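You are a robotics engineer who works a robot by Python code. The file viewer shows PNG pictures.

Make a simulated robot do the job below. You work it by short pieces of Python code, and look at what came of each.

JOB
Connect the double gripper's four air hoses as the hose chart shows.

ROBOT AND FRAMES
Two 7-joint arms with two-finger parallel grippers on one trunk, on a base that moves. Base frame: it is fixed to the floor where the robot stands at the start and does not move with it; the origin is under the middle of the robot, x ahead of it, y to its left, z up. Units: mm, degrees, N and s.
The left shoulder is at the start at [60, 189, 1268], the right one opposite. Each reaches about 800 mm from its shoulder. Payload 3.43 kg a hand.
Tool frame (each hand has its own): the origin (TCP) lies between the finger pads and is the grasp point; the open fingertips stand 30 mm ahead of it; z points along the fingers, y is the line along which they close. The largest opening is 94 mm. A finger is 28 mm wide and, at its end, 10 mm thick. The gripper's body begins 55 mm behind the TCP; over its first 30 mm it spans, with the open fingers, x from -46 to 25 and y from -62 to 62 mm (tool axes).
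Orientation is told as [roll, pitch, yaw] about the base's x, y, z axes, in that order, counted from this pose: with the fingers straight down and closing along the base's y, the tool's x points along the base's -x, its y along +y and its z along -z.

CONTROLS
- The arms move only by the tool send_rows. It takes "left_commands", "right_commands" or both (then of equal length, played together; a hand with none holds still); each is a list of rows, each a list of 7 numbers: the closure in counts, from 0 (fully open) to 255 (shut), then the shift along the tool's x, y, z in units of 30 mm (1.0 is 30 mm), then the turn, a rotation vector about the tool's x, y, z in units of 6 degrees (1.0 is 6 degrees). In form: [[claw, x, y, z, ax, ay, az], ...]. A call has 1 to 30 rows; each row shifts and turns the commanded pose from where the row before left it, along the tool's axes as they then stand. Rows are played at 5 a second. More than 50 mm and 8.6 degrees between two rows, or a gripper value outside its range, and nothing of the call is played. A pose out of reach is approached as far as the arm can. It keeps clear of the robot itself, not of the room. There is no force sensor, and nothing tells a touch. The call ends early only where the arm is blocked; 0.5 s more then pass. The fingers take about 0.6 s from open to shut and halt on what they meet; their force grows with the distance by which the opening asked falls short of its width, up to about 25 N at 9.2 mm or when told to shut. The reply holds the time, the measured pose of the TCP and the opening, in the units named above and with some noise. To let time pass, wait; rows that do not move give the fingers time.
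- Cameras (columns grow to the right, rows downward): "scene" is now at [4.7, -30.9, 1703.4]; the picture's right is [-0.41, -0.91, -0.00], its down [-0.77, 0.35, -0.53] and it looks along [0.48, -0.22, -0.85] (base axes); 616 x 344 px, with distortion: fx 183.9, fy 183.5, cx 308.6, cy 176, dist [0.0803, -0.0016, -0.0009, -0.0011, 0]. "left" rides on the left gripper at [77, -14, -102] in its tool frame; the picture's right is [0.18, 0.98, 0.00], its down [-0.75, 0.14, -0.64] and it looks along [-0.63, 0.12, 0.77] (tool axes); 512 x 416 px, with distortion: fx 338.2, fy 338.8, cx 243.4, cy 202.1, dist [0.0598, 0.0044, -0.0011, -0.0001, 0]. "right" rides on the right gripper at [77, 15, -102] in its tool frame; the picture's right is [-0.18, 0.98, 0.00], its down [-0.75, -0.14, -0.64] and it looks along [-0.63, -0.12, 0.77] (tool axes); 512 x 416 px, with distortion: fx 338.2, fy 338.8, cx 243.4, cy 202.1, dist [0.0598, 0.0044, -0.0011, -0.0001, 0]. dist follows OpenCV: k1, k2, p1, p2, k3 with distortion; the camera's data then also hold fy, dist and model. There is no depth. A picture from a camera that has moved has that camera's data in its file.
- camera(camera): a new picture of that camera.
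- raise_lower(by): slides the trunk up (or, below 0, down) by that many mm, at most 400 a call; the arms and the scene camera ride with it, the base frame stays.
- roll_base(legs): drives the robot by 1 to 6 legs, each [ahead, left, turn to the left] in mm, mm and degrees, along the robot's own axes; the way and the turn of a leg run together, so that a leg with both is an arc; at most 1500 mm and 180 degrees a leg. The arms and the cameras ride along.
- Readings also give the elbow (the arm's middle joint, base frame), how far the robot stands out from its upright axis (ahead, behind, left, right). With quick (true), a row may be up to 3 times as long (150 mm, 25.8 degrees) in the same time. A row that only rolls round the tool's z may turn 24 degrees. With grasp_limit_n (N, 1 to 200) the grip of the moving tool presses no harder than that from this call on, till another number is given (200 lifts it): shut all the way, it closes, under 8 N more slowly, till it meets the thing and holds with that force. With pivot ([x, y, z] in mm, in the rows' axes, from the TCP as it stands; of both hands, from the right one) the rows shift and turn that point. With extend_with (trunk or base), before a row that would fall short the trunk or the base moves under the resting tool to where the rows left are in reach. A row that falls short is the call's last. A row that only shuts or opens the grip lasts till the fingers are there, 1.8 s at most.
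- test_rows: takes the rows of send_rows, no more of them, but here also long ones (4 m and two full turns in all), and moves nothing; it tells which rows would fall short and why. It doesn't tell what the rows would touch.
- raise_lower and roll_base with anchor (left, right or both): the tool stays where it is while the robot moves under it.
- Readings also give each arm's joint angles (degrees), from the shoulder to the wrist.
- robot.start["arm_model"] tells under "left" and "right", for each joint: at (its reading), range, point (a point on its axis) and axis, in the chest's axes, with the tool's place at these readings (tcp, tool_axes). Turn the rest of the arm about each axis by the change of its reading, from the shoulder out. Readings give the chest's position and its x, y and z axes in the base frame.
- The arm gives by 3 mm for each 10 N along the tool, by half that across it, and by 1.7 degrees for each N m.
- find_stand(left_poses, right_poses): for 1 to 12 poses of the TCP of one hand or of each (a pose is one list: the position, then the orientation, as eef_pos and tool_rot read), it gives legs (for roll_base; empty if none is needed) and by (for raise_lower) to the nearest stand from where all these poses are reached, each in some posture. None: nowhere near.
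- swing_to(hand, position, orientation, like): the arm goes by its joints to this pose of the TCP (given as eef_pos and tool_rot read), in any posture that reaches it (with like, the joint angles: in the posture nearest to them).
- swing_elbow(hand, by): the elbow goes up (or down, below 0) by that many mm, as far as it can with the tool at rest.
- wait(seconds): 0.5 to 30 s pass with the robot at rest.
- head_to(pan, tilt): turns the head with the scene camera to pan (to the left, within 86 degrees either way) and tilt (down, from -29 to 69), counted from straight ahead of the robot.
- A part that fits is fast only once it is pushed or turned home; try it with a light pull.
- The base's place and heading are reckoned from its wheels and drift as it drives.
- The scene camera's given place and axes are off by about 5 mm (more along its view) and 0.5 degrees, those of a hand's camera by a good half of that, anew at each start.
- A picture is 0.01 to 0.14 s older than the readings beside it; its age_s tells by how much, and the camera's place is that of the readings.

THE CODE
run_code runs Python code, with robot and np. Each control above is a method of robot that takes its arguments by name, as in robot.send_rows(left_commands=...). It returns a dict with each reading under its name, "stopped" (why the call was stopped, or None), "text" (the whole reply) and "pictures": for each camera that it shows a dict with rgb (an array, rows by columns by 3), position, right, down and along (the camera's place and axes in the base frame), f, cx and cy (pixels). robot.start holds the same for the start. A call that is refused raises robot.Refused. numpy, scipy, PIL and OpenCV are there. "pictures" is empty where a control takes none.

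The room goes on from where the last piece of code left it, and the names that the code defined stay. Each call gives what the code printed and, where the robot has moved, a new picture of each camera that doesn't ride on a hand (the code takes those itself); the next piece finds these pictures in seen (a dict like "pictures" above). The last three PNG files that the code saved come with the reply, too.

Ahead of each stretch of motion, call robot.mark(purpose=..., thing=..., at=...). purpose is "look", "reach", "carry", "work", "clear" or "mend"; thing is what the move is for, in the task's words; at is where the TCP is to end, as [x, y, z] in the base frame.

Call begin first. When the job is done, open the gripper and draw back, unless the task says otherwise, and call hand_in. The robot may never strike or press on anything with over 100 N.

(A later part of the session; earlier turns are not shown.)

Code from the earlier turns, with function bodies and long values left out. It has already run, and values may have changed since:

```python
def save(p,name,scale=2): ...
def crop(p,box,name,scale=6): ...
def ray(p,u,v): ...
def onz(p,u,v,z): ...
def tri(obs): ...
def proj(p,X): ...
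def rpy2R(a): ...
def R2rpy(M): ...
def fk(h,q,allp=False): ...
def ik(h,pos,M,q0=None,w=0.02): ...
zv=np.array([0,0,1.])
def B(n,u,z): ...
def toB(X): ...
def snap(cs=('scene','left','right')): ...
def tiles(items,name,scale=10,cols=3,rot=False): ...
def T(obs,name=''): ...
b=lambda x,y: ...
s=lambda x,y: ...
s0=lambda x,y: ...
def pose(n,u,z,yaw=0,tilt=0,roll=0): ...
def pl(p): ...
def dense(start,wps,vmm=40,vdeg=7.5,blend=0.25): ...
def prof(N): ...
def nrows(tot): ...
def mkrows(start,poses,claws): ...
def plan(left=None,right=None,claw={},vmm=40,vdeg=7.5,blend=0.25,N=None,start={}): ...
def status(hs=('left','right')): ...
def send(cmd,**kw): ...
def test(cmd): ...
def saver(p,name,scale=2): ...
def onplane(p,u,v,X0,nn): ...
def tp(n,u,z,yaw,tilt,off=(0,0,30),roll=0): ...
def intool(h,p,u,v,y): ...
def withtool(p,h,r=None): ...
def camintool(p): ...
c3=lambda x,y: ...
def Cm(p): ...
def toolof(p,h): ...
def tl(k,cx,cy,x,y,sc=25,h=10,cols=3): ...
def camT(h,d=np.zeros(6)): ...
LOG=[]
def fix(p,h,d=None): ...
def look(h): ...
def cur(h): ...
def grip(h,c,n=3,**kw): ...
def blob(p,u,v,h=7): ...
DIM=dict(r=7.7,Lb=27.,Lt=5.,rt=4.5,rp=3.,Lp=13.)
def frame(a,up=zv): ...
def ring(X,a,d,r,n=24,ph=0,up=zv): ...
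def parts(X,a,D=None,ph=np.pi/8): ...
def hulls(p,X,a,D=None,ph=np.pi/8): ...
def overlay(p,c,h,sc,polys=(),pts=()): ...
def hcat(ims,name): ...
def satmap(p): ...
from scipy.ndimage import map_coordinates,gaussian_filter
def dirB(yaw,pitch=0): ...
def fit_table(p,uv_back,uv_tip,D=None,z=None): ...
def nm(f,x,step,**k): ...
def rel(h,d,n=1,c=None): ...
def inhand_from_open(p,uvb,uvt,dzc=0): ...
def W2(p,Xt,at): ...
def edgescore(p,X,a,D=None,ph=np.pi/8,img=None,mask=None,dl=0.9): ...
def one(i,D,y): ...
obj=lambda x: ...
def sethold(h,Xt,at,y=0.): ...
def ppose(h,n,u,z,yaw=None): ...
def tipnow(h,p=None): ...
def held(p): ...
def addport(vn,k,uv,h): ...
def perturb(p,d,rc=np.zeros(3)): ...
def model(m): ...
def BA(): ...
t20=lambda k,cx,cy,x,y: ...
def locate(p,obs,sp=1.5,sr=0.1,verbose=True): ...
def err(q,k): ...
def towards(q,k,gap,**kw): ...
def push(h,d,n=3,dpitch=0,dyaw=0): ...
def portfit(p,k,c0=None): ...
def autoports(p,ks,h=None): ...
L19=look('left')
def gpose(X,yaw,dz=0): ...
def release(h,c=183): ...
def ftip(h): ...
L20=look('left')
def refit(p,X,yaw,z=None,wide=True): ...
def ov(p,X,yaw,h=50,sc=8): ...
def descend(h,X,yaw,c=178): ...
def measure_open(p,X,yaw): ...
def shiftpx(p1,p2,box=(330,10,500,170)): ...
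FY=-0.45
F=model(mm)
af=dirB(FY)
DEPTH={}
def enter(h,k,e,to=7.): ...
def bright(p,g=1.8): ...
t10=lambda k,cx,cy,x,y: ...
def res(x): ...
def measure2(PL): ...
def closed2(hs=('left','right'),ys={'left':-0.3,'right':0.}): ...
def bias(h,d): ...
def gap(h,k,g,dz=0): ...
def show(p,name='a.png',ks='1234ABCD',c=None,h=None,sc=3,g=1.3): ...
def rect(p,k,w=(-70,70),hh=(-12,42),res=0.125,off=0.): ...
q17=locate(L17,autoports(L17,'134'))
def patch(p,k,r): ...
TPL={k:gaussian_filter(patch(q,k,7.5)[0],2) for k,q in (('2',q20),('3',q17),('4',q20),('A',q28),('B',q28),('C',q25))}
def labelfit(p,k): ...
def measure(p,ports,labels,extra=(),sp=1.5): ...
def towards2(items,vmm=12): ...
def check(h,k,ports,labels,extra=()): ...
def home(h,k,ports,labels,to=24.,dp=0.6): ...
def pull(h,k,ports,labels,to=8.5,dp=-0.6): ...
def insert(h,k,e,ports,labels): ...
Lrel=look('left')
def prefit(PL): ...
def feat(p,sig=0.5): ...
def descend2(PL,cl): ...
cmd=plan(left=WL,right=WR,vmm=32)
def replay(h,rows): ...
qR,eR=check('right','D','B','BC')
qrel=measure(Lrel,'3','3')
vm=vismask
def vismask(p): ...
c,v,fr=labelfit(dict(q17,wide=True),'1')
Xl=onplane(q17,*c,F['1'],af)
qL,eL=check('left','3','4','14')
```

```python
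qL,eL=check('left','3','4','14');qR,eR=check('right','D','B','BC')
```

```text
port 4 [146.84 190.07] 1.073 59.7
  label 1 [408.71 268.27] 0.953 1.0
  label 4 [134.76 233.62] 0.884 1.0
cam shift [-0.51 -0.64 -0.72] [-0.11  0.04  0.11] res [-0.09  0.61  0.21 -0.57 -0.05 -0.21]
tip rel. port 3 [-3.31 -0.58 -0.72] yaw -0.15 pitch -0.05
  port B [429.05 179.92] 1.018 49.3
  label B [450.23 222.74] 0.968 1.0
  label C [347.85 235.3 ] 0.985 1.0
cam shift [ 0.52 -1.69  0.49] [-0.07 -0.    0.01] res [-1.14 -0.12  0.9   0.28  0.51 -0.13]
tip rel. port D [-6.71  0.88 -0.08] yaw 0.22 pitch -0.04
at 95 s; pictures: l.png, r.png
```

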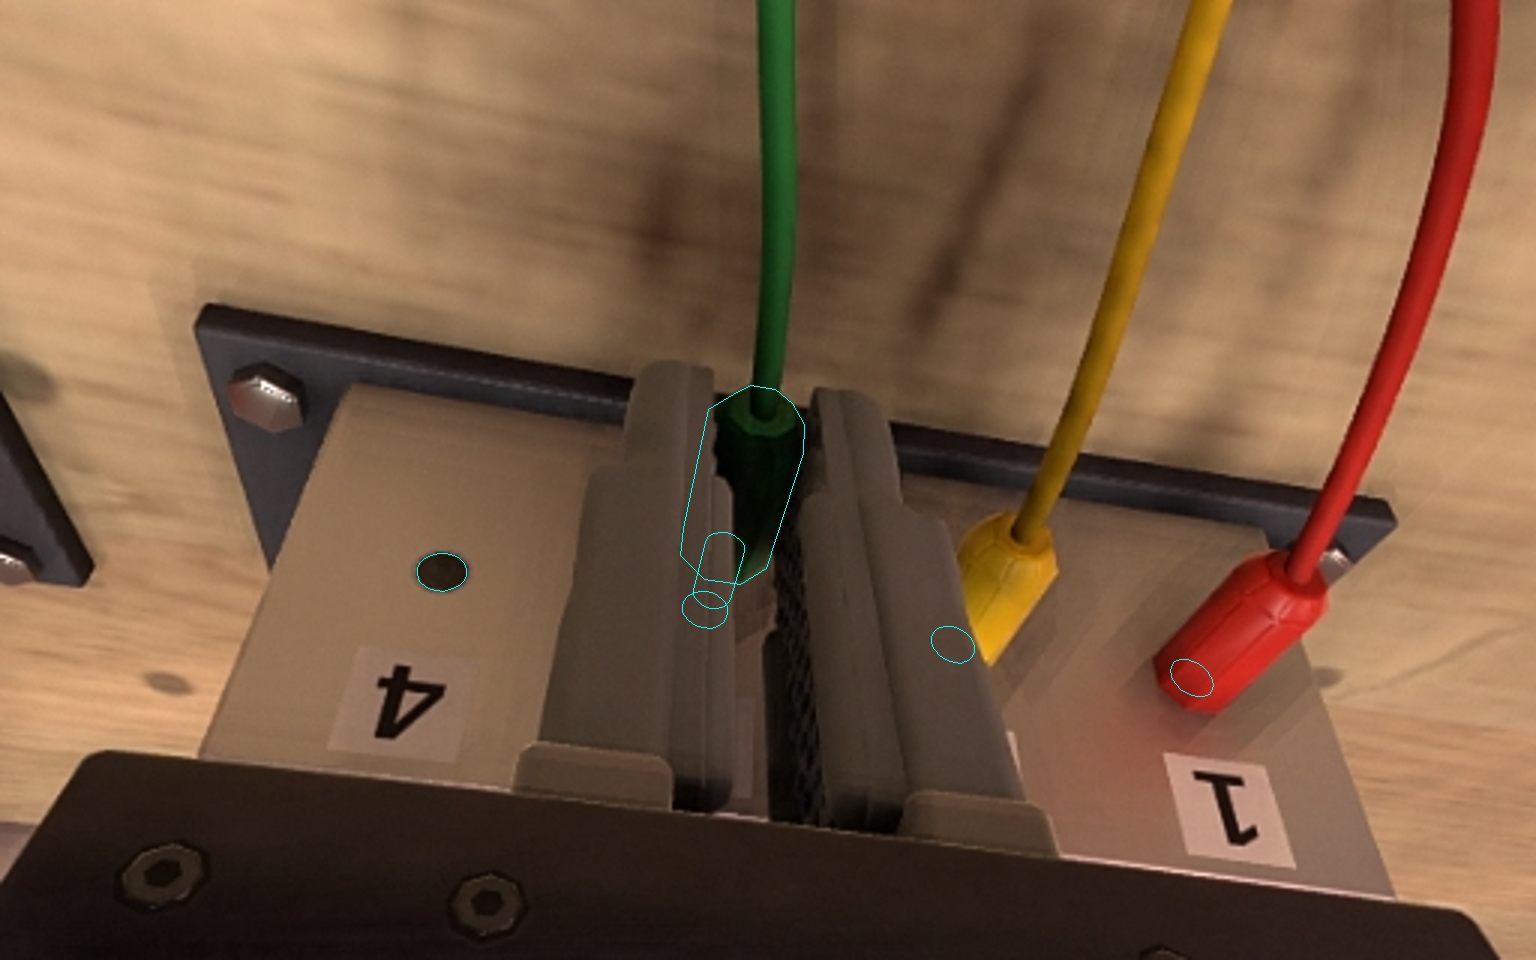

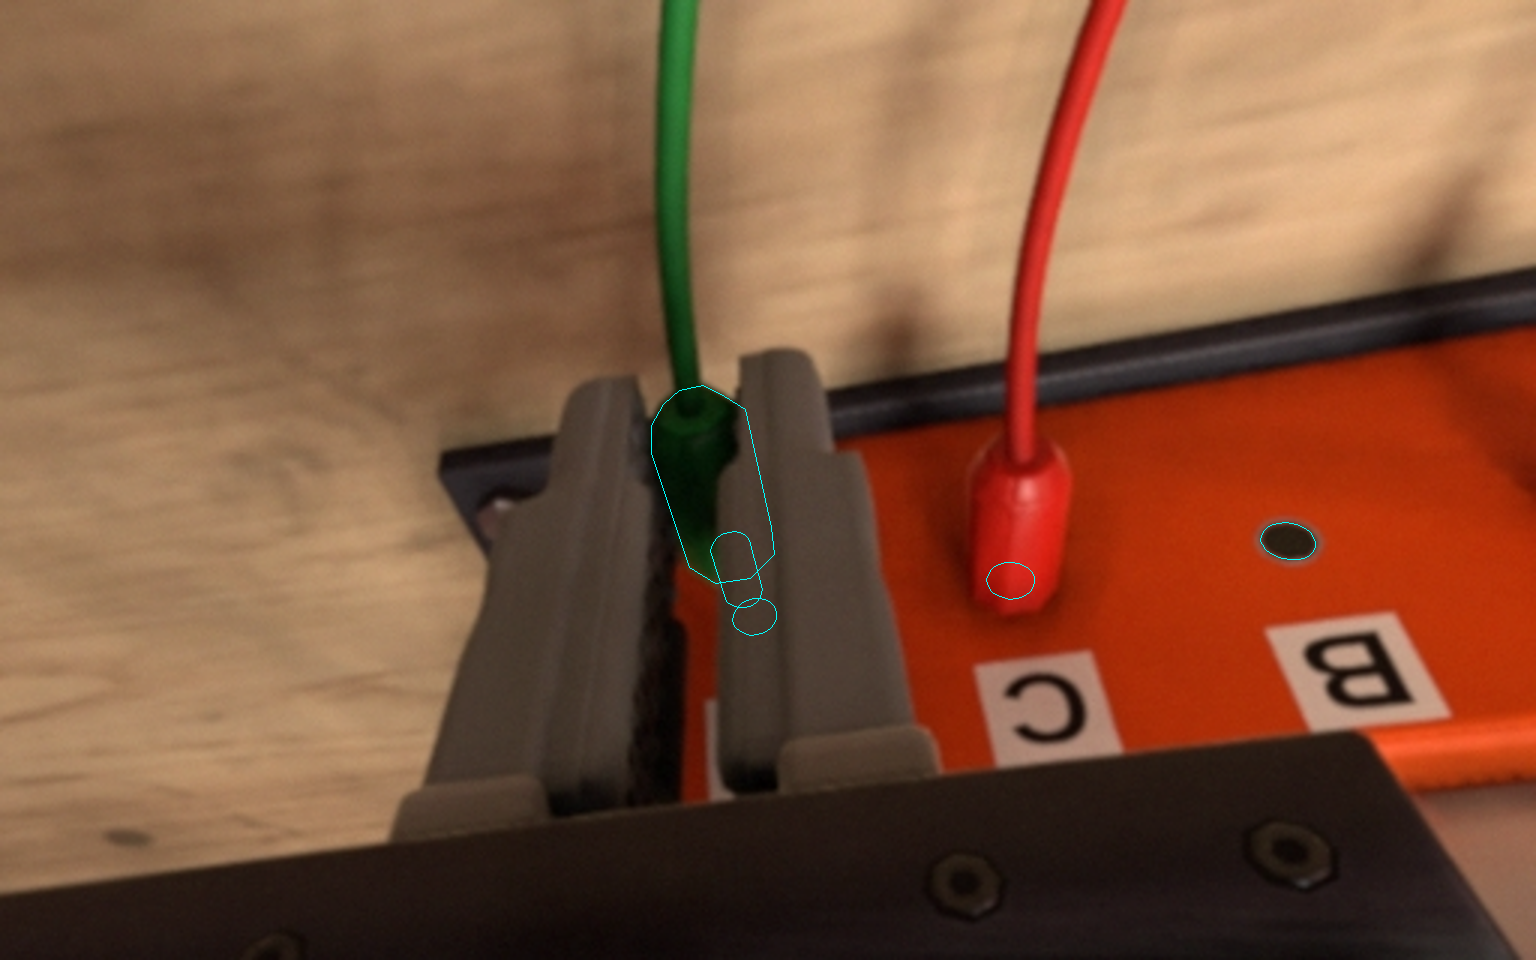

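```python
THING="green air hose plug into valve port 3"
qL,eL=insert('left','3',eL+[0,0,0.2],'4','14')
```

```text
left [641.08  80.06 927.45] rpy [ -0.13 -13.68  -0.78] open 12.8 q [-4.8, 76.9, -12.3, 85.5, -2.4, 16.1, 6.3]
t 95.9 stopped None chest [  57.38  226.35 1272.  ]
  port 4 [147.77 176.68] 1.085 63.0
  label 1 [418.25 257.32] 0.95 1.0
  label 4 [135.35 220.36] 0.886 1.0
cam shift [-0.59 -0.7  -0.08] [-0.1   0.01  0.12] res [-0.12  0.82  0.26 -0.51 -0.08 -0.48]
tip rel. port 3 [ 4.68 -0.16  1.3 ] yaw -0.25 pitch -0.18
NOT ENTERED
at 96 s; pictures: scene, l.png
```

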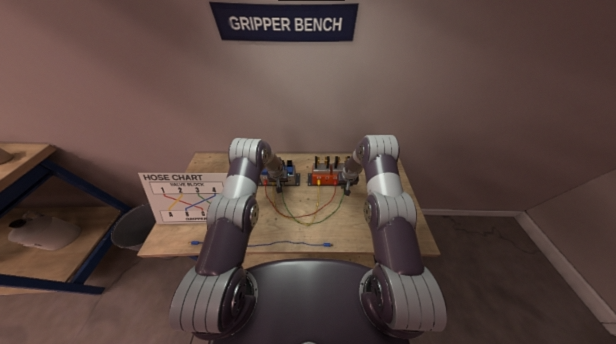

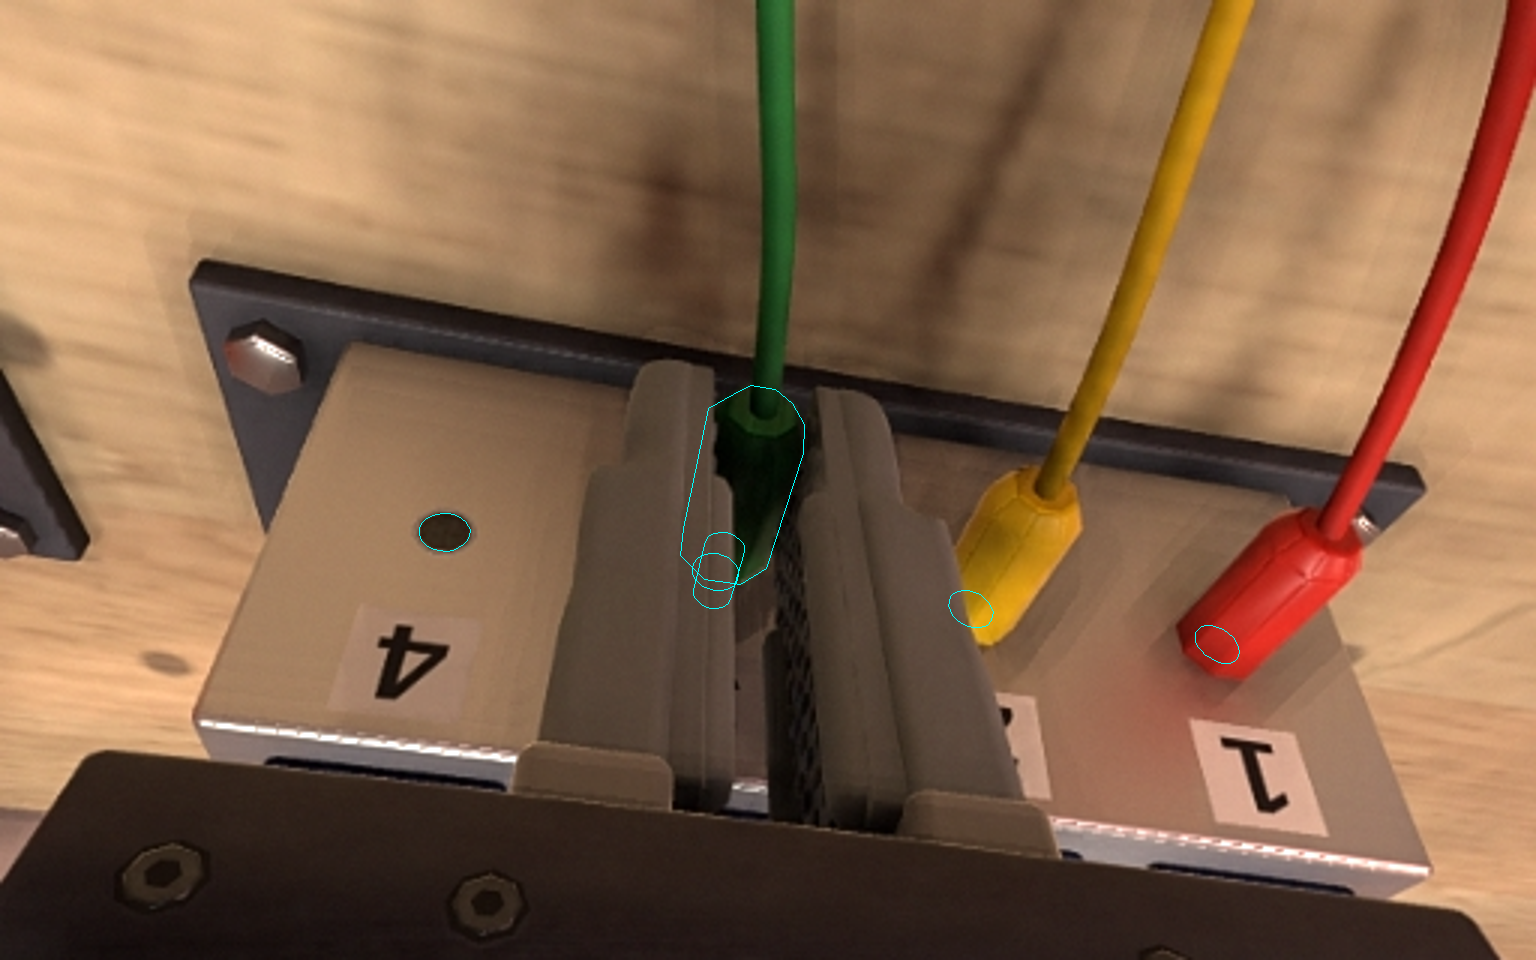

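```python
send({'left_commands':rel('left',af*1.5-zv*1.0,1)+push('left',af*15.5,5,dpitch=.5)});DEPTH['left']=24
qL,eL=check('left','3','4','14')
if eL[0]>12: qL,eL=pull('left','3','4','14')
```

```text
left [647.45  80.83 926.12] rpy [ -0.04 -13.13  -0.65] open 12.8 q [-4.7, 79.4, -13.0, 80.7, -2.1, 19.9, 5.9]
t 97.3 stopped None chest [  51.09  227.1  1270.2 ]
  port 4 [146.76 168.15] 1.088 57.5
  label 1 [428.05 251.61] 0.949 1.0
  label 4 [133.75 212.51] 0.876 1.0
cam shift [ 0.31 -1.18  0.65] [-0.1  -0.01  0.12] res [-0.16  0.75  0.22 -0.43  0.02 -0.42]
tip rel. port 3 [11.73 -0.09  0.41] yaw -0.09 pitch -0.71
at 97 s; pictures: scene, l.png
```

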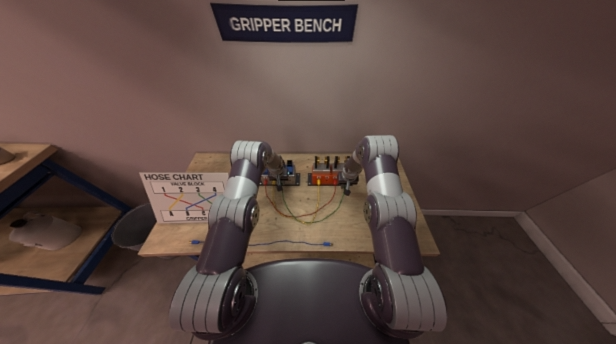

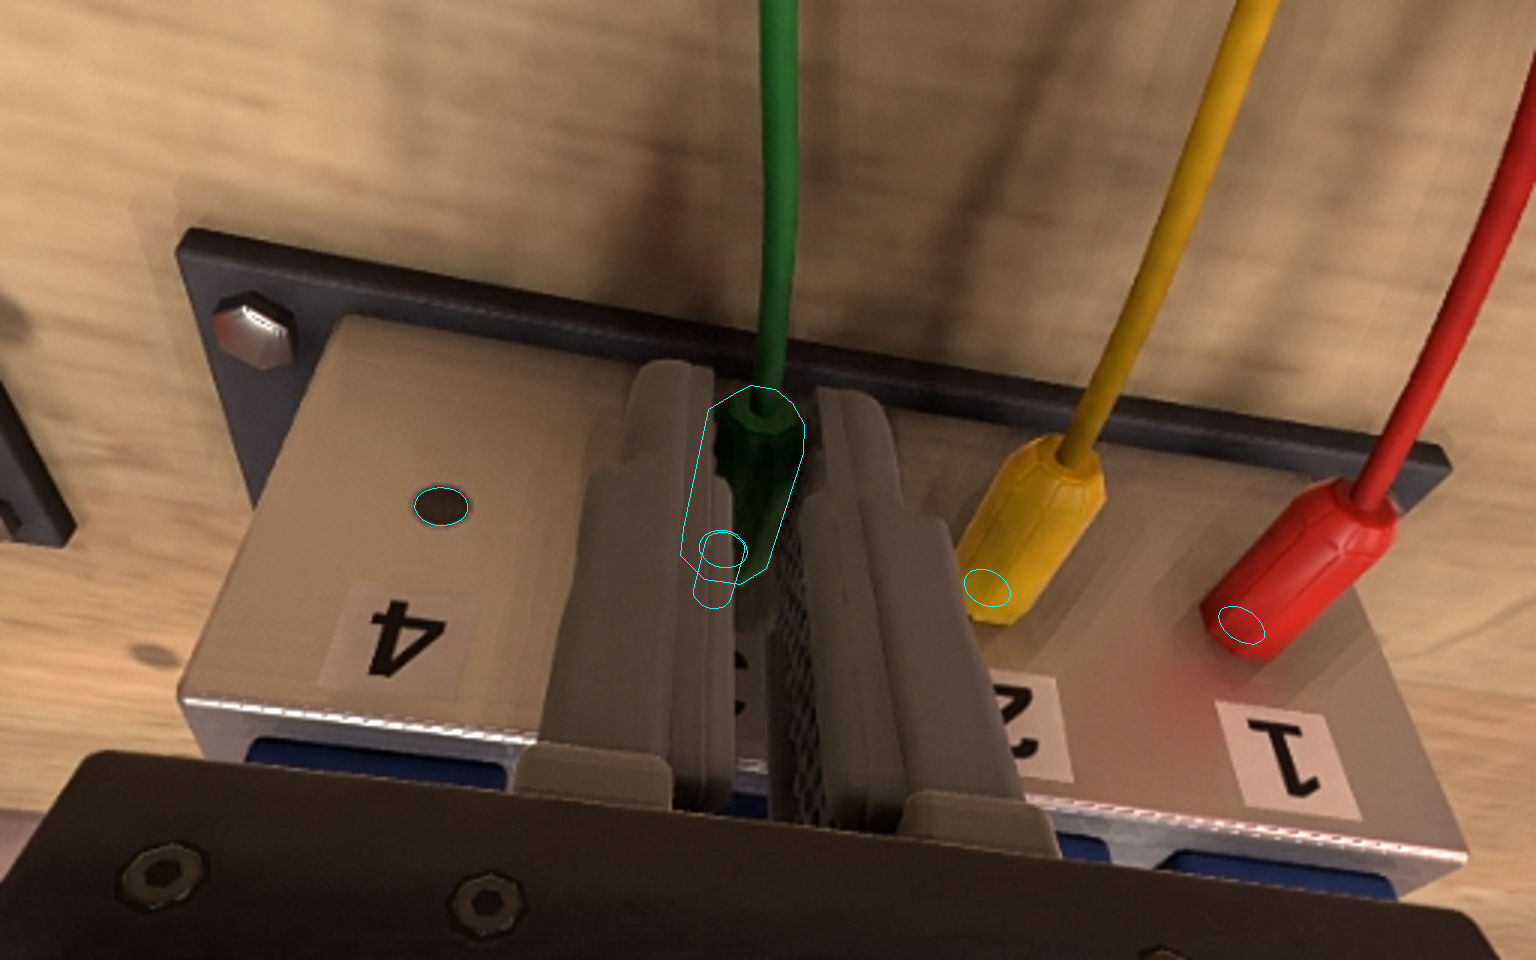

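```python
send({'left_commands':push('left',af*3,2,dpitch=.1)});DEPTH['left']=27
qL,eL=check('left','3','4','14')
```

```text
left [648.88  80.76 925.7 ] rpy [  0.16 -12.56  -0.71] open 13.1 q [-4.7, 80.0, -13.2, 79.4, -1.8, 21.4, 5.6]
t 98.0 stopped None chest [  50.87  227.08 1270.1 ]
  port 4 [146.16 167.48] 1.088 54.2
  label 1 [431.04 251.5 ] 0.948 1.0
  label 4 [132.94 211.96] 0.868 1.0
cam shift [ 0.68 -1.06  0.37] [-0.19  0.03  0.18] res [-0.23  0.8   0.26 -0.82  0.06 -0.12]
tip rel. port 3 [13.26 -0.08 -0.67] yaw -0.05 pitch -1.27
at 98 s; pictures: scene, l.png
```

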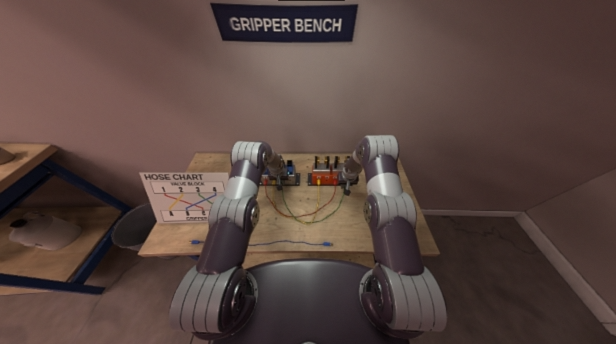

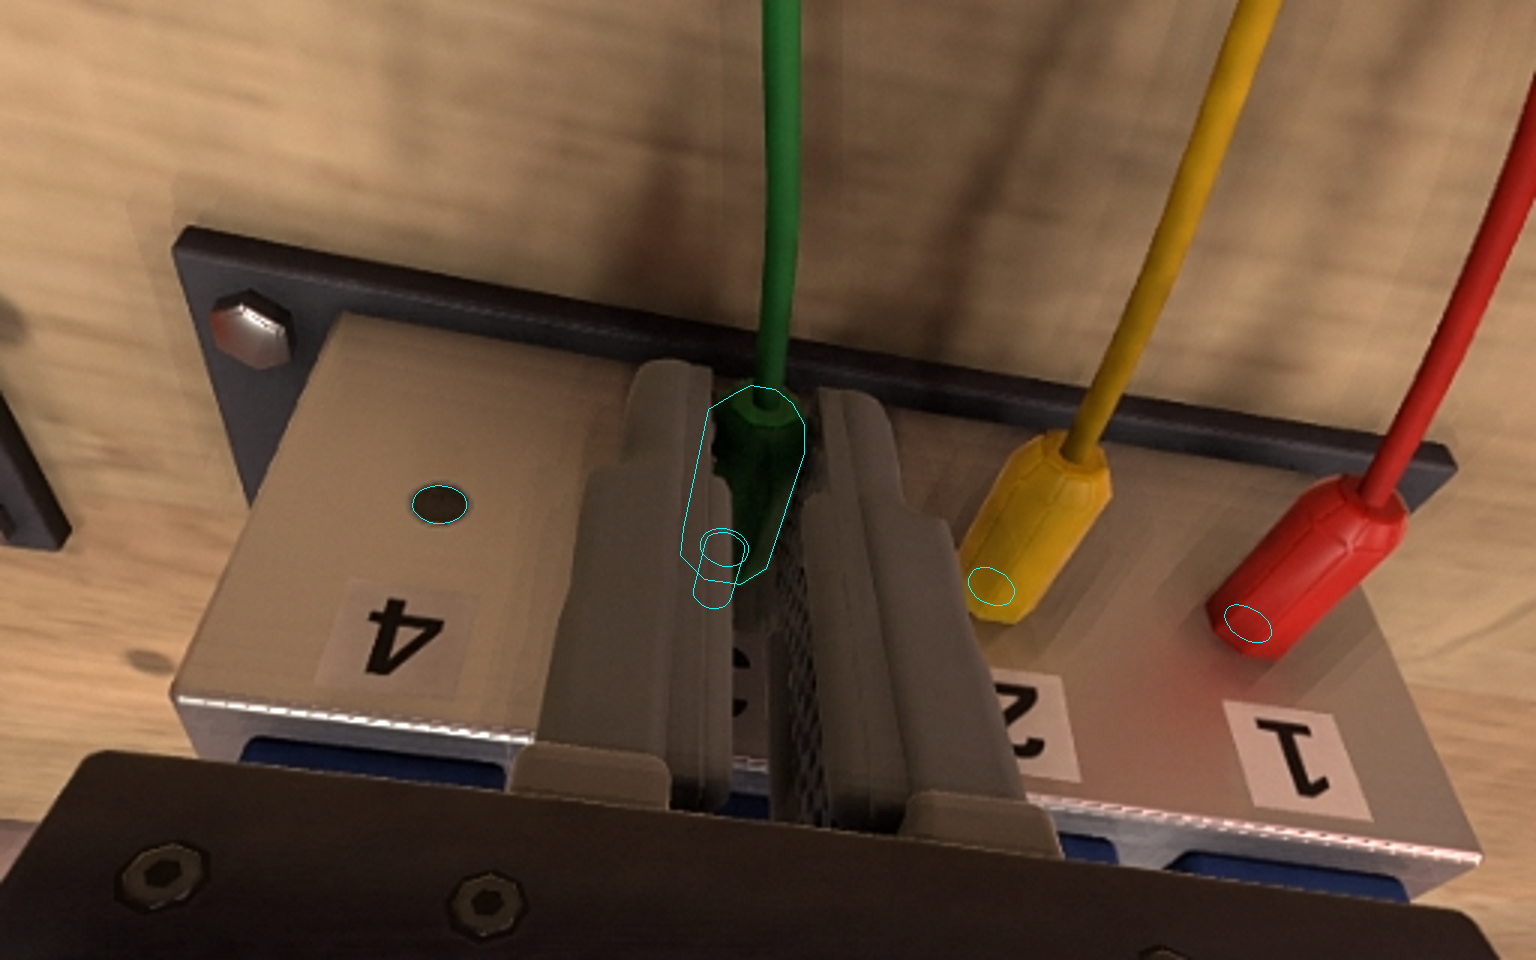

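```python
qa=qL
qL,eL=pull('left','3','4','14',to=9,dp=-.6)
def seatov(q,ks,h=45,sc=8,g=1.8):
    ims=[]
    for k in ks:
        X=F[k];back=X-af*(DIM['Lb']+DIM['Lt'])
        ims.append(overlay(bright(q,g),proj(q,X-af*14)[0],h,sc,[hulls(q,X,af)[0],proj(q,ring(back,af,0,DIM['rt'],8,np.pi/8))],[proj(q,back)[0]]))
    return ims
hcat(seatov(qa,'3',g=2.5)+seatov(qL,'3',g=2.5)+seatov(qL,'2',g=1.3),'a.png')
```

```text
left [648.55  79.67 924.6 ] rpy [ -0.11 -14.45  -0.65] open 12.6 q [-4.8, 77.3, -11.9, 84.2, -2.8, 15.8, 6.7]
t 98.9 stopped None chest [  60.17  226.29 1271.  ]
  port 4 [146.06 167.86] 1.096 55.9
  label 1 [430.38 253.06] 0.949 1.0
  label 4 [132.9  213.49] 0.876 1.0
cam shift [ 0.2  -0.09  0.44] [-0.08 -0.    0.08] res [-0.06  0.58  0.16 -0.35 -0.09 -0.32]
tip rel. port 3 [13.3  -0.05 -0.51] yaw -0.14 pitch 0.6
at 99 s; pictures: scene, l.png
```

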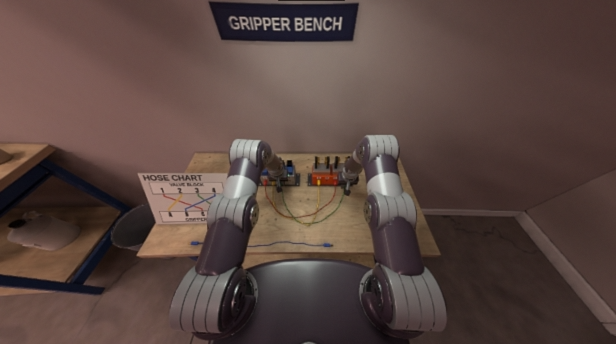

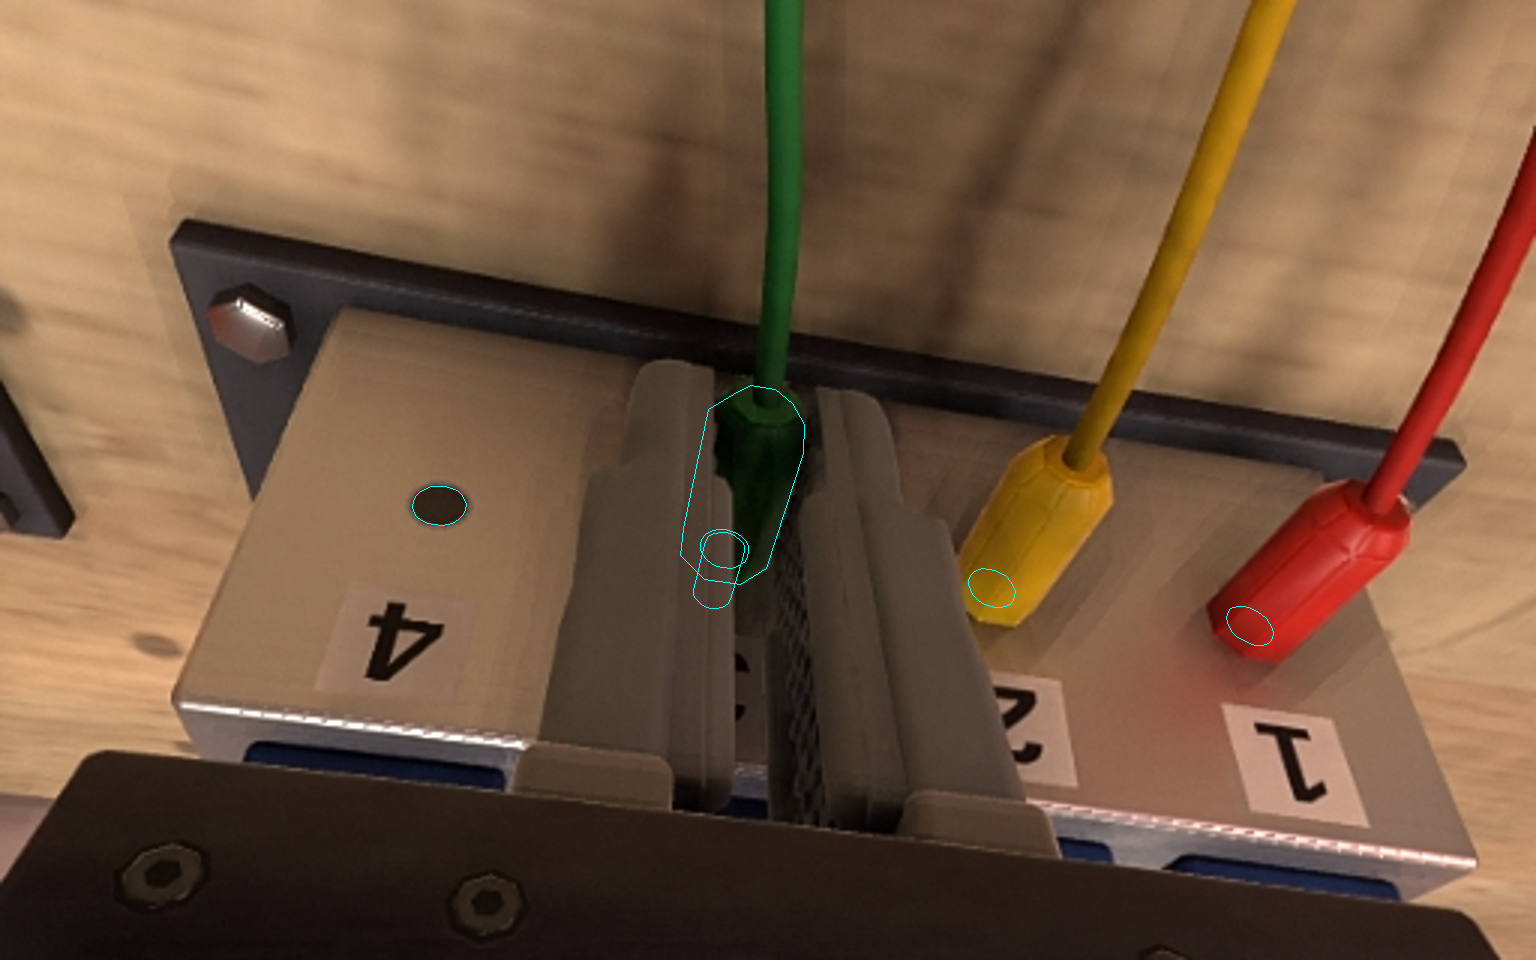

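```python
hcat(seatov(qa,'3',g=2.8,sc=7)+seatov(qL,'3',g=2.8,sc=7)+seatov(qL,'2',g=1.3,sc=7),'a.png')
```

```text
at 99 s; pictures: a.png
```

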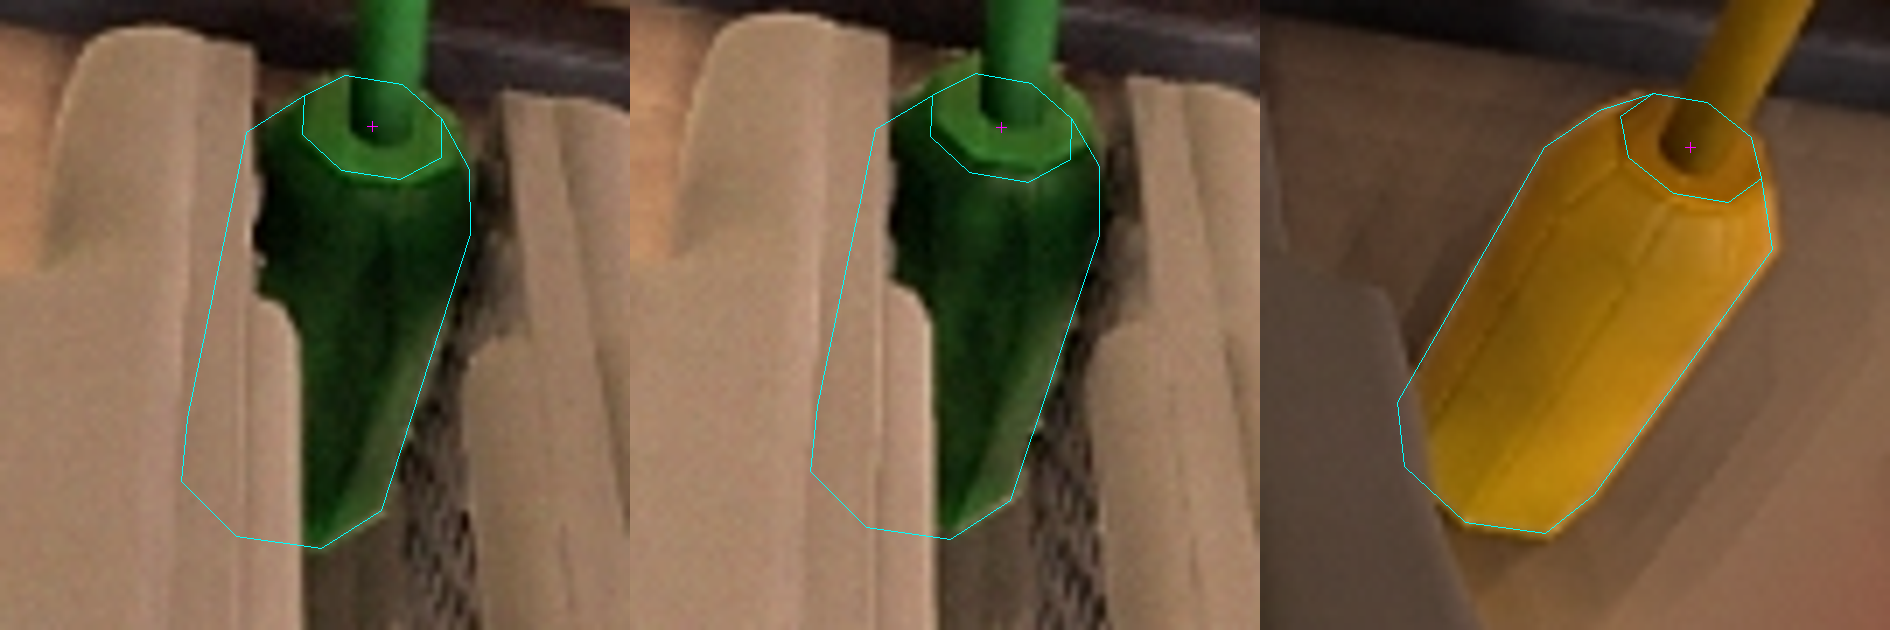

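```python
robot.mark(purpose="clear",thing="green air hose plug",at=[float(x) for x in cur('left')[0]])
send({'left_commands':release('left',188)})
Lrel2=look('left');q=measure(Lrel2,'4','1')
def seatfit(q,k):
    im=feat(q);ds=np.arange(-2,4.01,.1);s_=[edgescore(q,F[k]-af*d,af,img=im) for d in ds];return round(float(ds[int(np.argmax(s_))]),1)
print('gap',{k:seatfit(q,k) for k in '123'})
hcat(seatov(q,'3',g=2.5,sc=7)+seatov(q,'21',g=1.3,sc=7),'a.png')
qR,eR=check('right','D','B','BC')
```

```text
left [644.42  79.11 923.83] rpy [ -0.05 -13.94  -0.65] open 24.6 q [-4.7, 77.3, -11.8, 84.4, -2.6, 16.0, 6.4]
t 99.6 stopped None chest [  58.42  226.25 1272.4 ]
  port 4 [143.38 177.07] 1.083 53.9
  label 1 [422.11 260.4 ] 0.947 1.0
cam shift [-0.51 -0.74  0.03] [-0.11  0.03  0.1 ] res [-0.11  0.39  0.18 -0.49]
gap {'1': 0.2, '2': 0.7, '3': 1.7}
  port B [429.82 179.75] 1.016 49.1
  label B [451.09 222.68] 0.969 1.0
  label C [348.26 235.34] 0.986 1.0
cam shift [ 1.15 -0.18  0.74] [-0.08 -0.01 -0.03] res [-1.34 -0.02  1.12  0.38  0.44 -0.33]
tip rel. port D [-6.15  0.94 -0.41] yaw 0.23 pitch -0.16
at 100 s; pictures: scene, a.png, r.png
```

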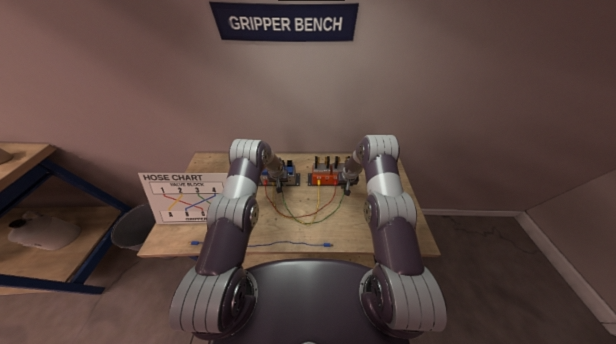

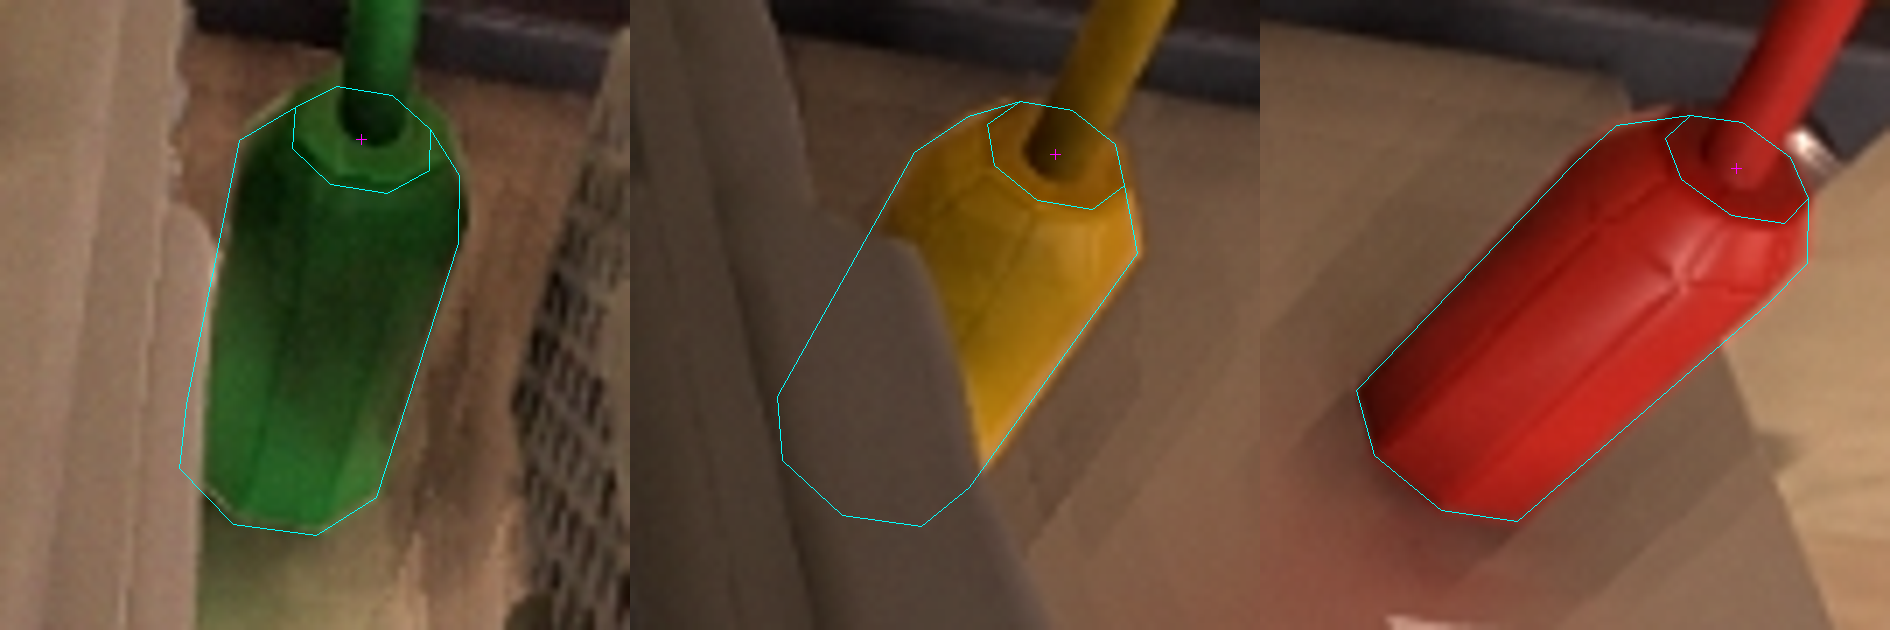

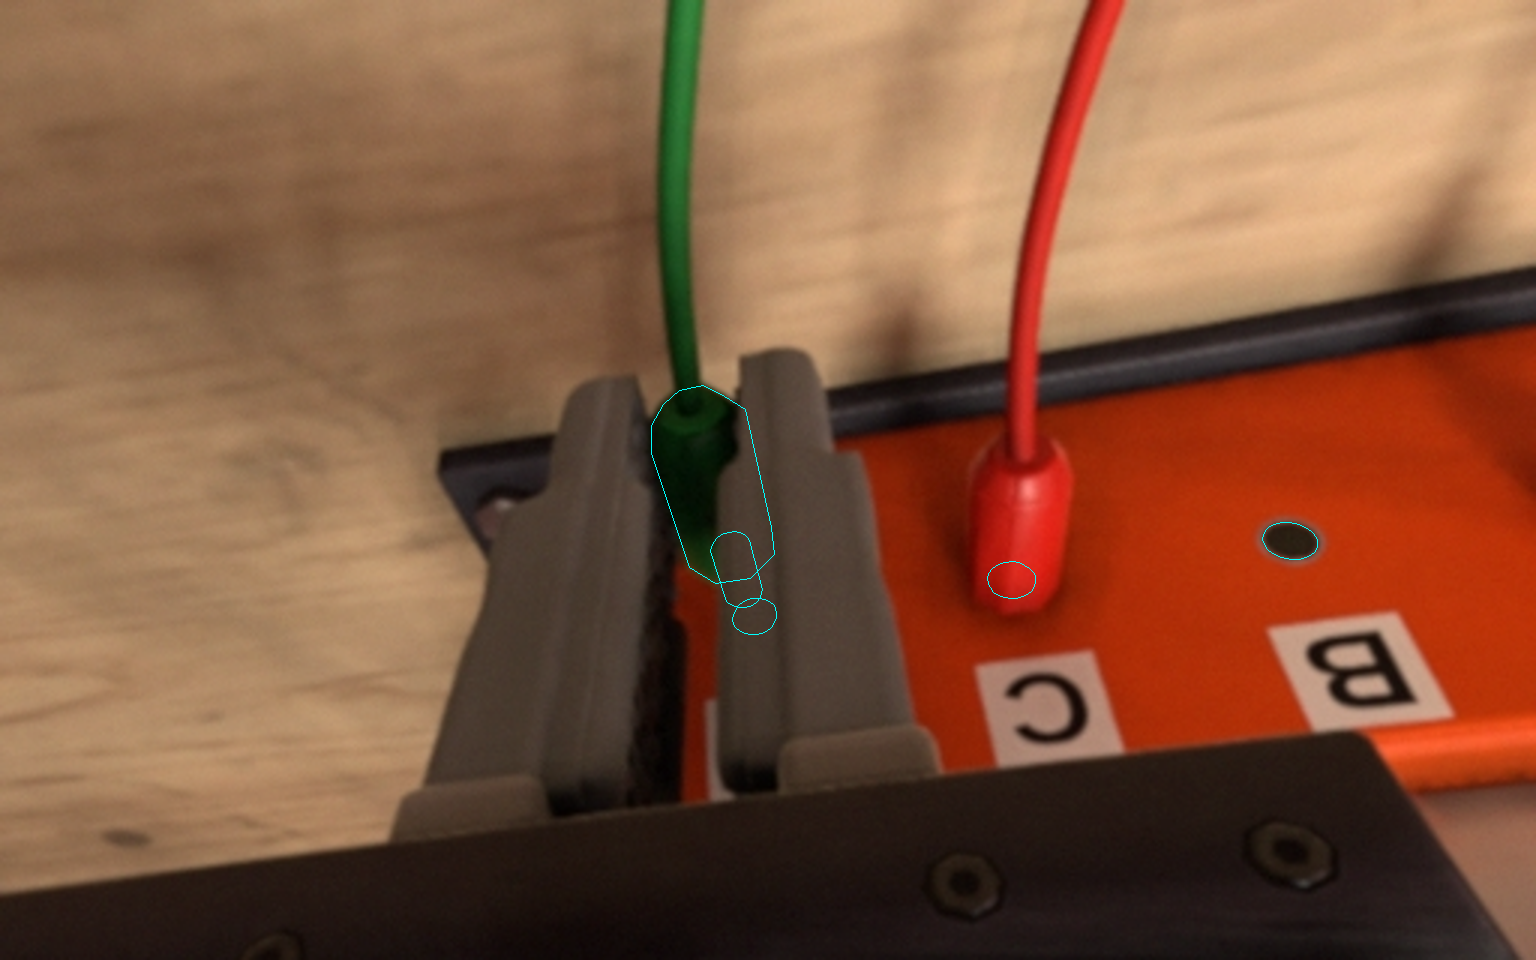

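```python
ll=[(i,r['time_s']) for i,(h,p,r) in enumerate(LOG) if h=='left' and 94<r['time_s']];print(ll)
import io,contextlib
def quiet(f,*a,**k):
    with contextlib.redirect_stdout(io.StringIO()): return f(*a,**k)
qs={t:quiet(measure,fix(LOG[i][1],'left'),'4','14' if t<99.5 else '1') for i,t in ll if t>97}
ref2=quiet(measure,L20,'34','');ref1=quiet(measure,Lrel,'3','3')
hcat(sum([seatov(qs[t],'3',g=2.8,sc=5) for t in qs],[]),'a.png')
hcat(seatov(ref2,'2',g=2,sc=6)+seatov(qL,'1',g=1.5,sc=6)+seatov(quiet(measure,L19,'134',''),'2',g=2,sc=6),'b.png')
def seat2(q,k):
    im=feat(q)
    def f(x):
        a=dirB(FY+x[2],x[1]);return -edgescore(q,F[k]+af*6-a*(6+x[0]),a,img=im)
    best=min((f(np.array([d,pp,0.])),d,pp) for d in np.arange(-1,2.6,.5) for pp in (-3,-1.5,0,1.5,3))
    return nm(f,[best[1],best[2],0],[.3,.7,.7])
print('green',seat2(q,'3'),'red',seat2(q,'1'),'yellow ref',seat2(ref2,'2'),'yellow in pull view',seat2(qL,'2'),'red ref',seat2(ref1,'1'))
```

```text
[(67, 94.7), (69, 95.9), (70, 97.3), (71, 98.0), (72, 98.9), (73, 99.6)]
green [-0.93  5.53 -1.48] red [0.35 0.32 0.29] yellow ref [-0.36  1.55  0.16] yellow in pull view [  8.4  -11.55   6.82] red ref [-0.39  1.43 -0.13]
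at 100 s; pictures: a.png, b.png
```

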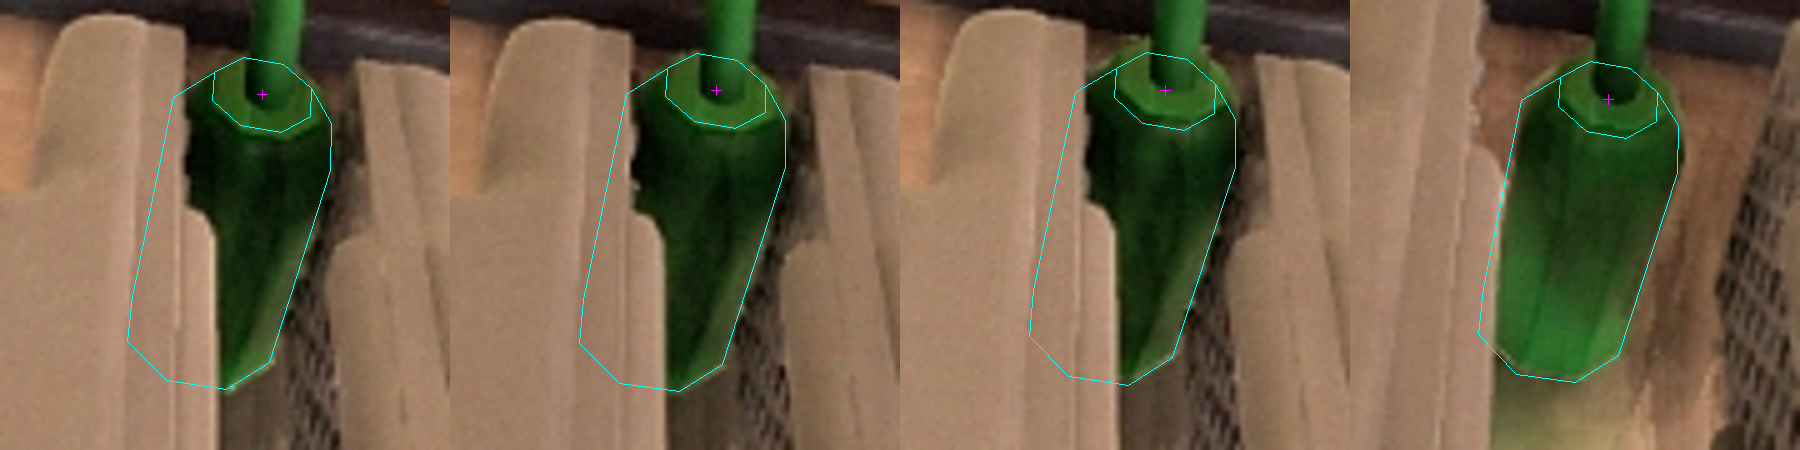

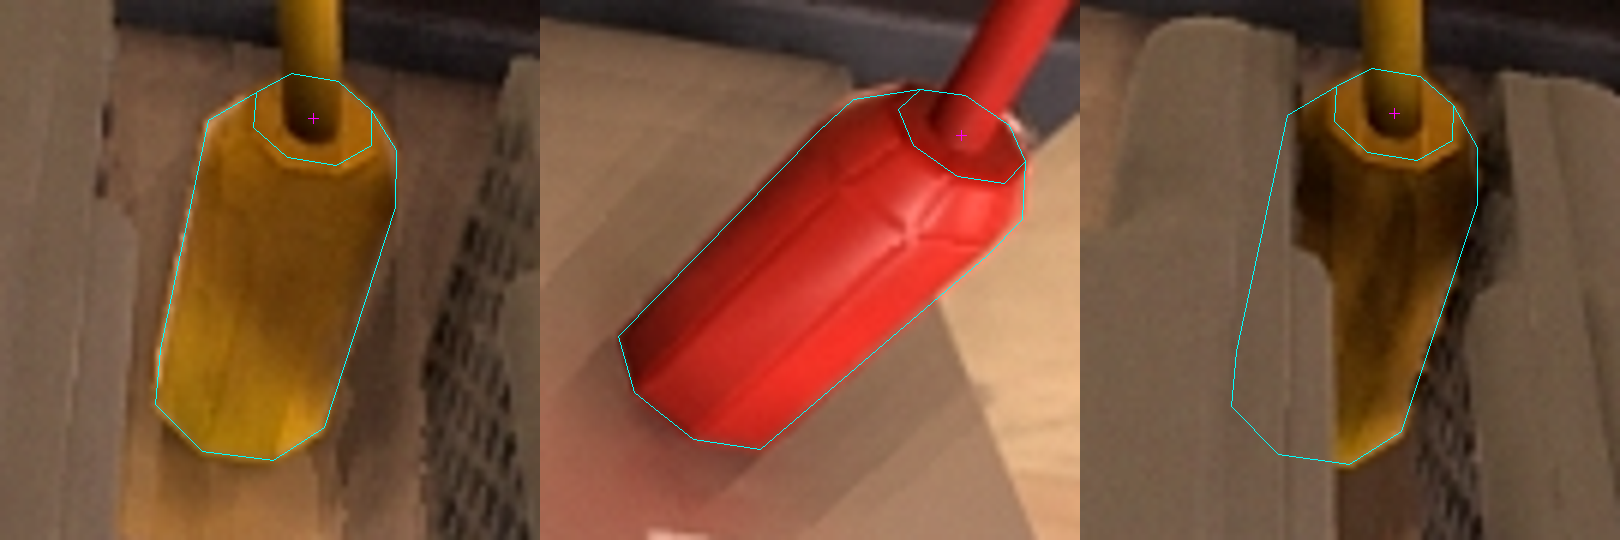

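```python
robot.mark(purpose="mend",thing="green air hose plug in valve port 3",at=[float(x) for x in cur('left')[0]])
send({'left_commands':[[255,0,0,0,0,0,0]]})
p0=look('left');q0=quiet(measure,p0,'4','14');err(q0,'3')
send({'left_commands':push('left',af*9.5,4,dpitch=-.7)})
p1=look('left');q1=quiet(measure,p1,'4','14');err(q1,'3')
hcat(seatov(q0,'3',g=2.8,sc=8)+seatov(q1,'3',g=2.8,sc=8),'a.png')
```

```text
left [642.76  79.67 924.2 ] rpy [ -0.08 -13.93  -0.67] open 13.0 q [-4.8, 77.1, -11.8, 84.6, -2.5, 16.1, 6.3]
t 100.2 stopped None chest [  58.    226.54 1272.4 ]
tip rel. port 3 [ 7.28 -0.46 -0.99] yaw -0.14 pitch 0.08
left [644.83  80.7  924.38] rpy [ -0.38 -11.92  -0.77] open 12.9 q [-4.6, 79.0, -12.5, 80.7, -0.8, 20.9, 4.5]
t 101.5 stopped None chest [  53.86  226.72 1271.5 ]
tip rel. port 3 [ 7.65 -0.18 -1.41] yaw -0.3 pitch -1.91
at 101 s; pictures: scene, a.png
```

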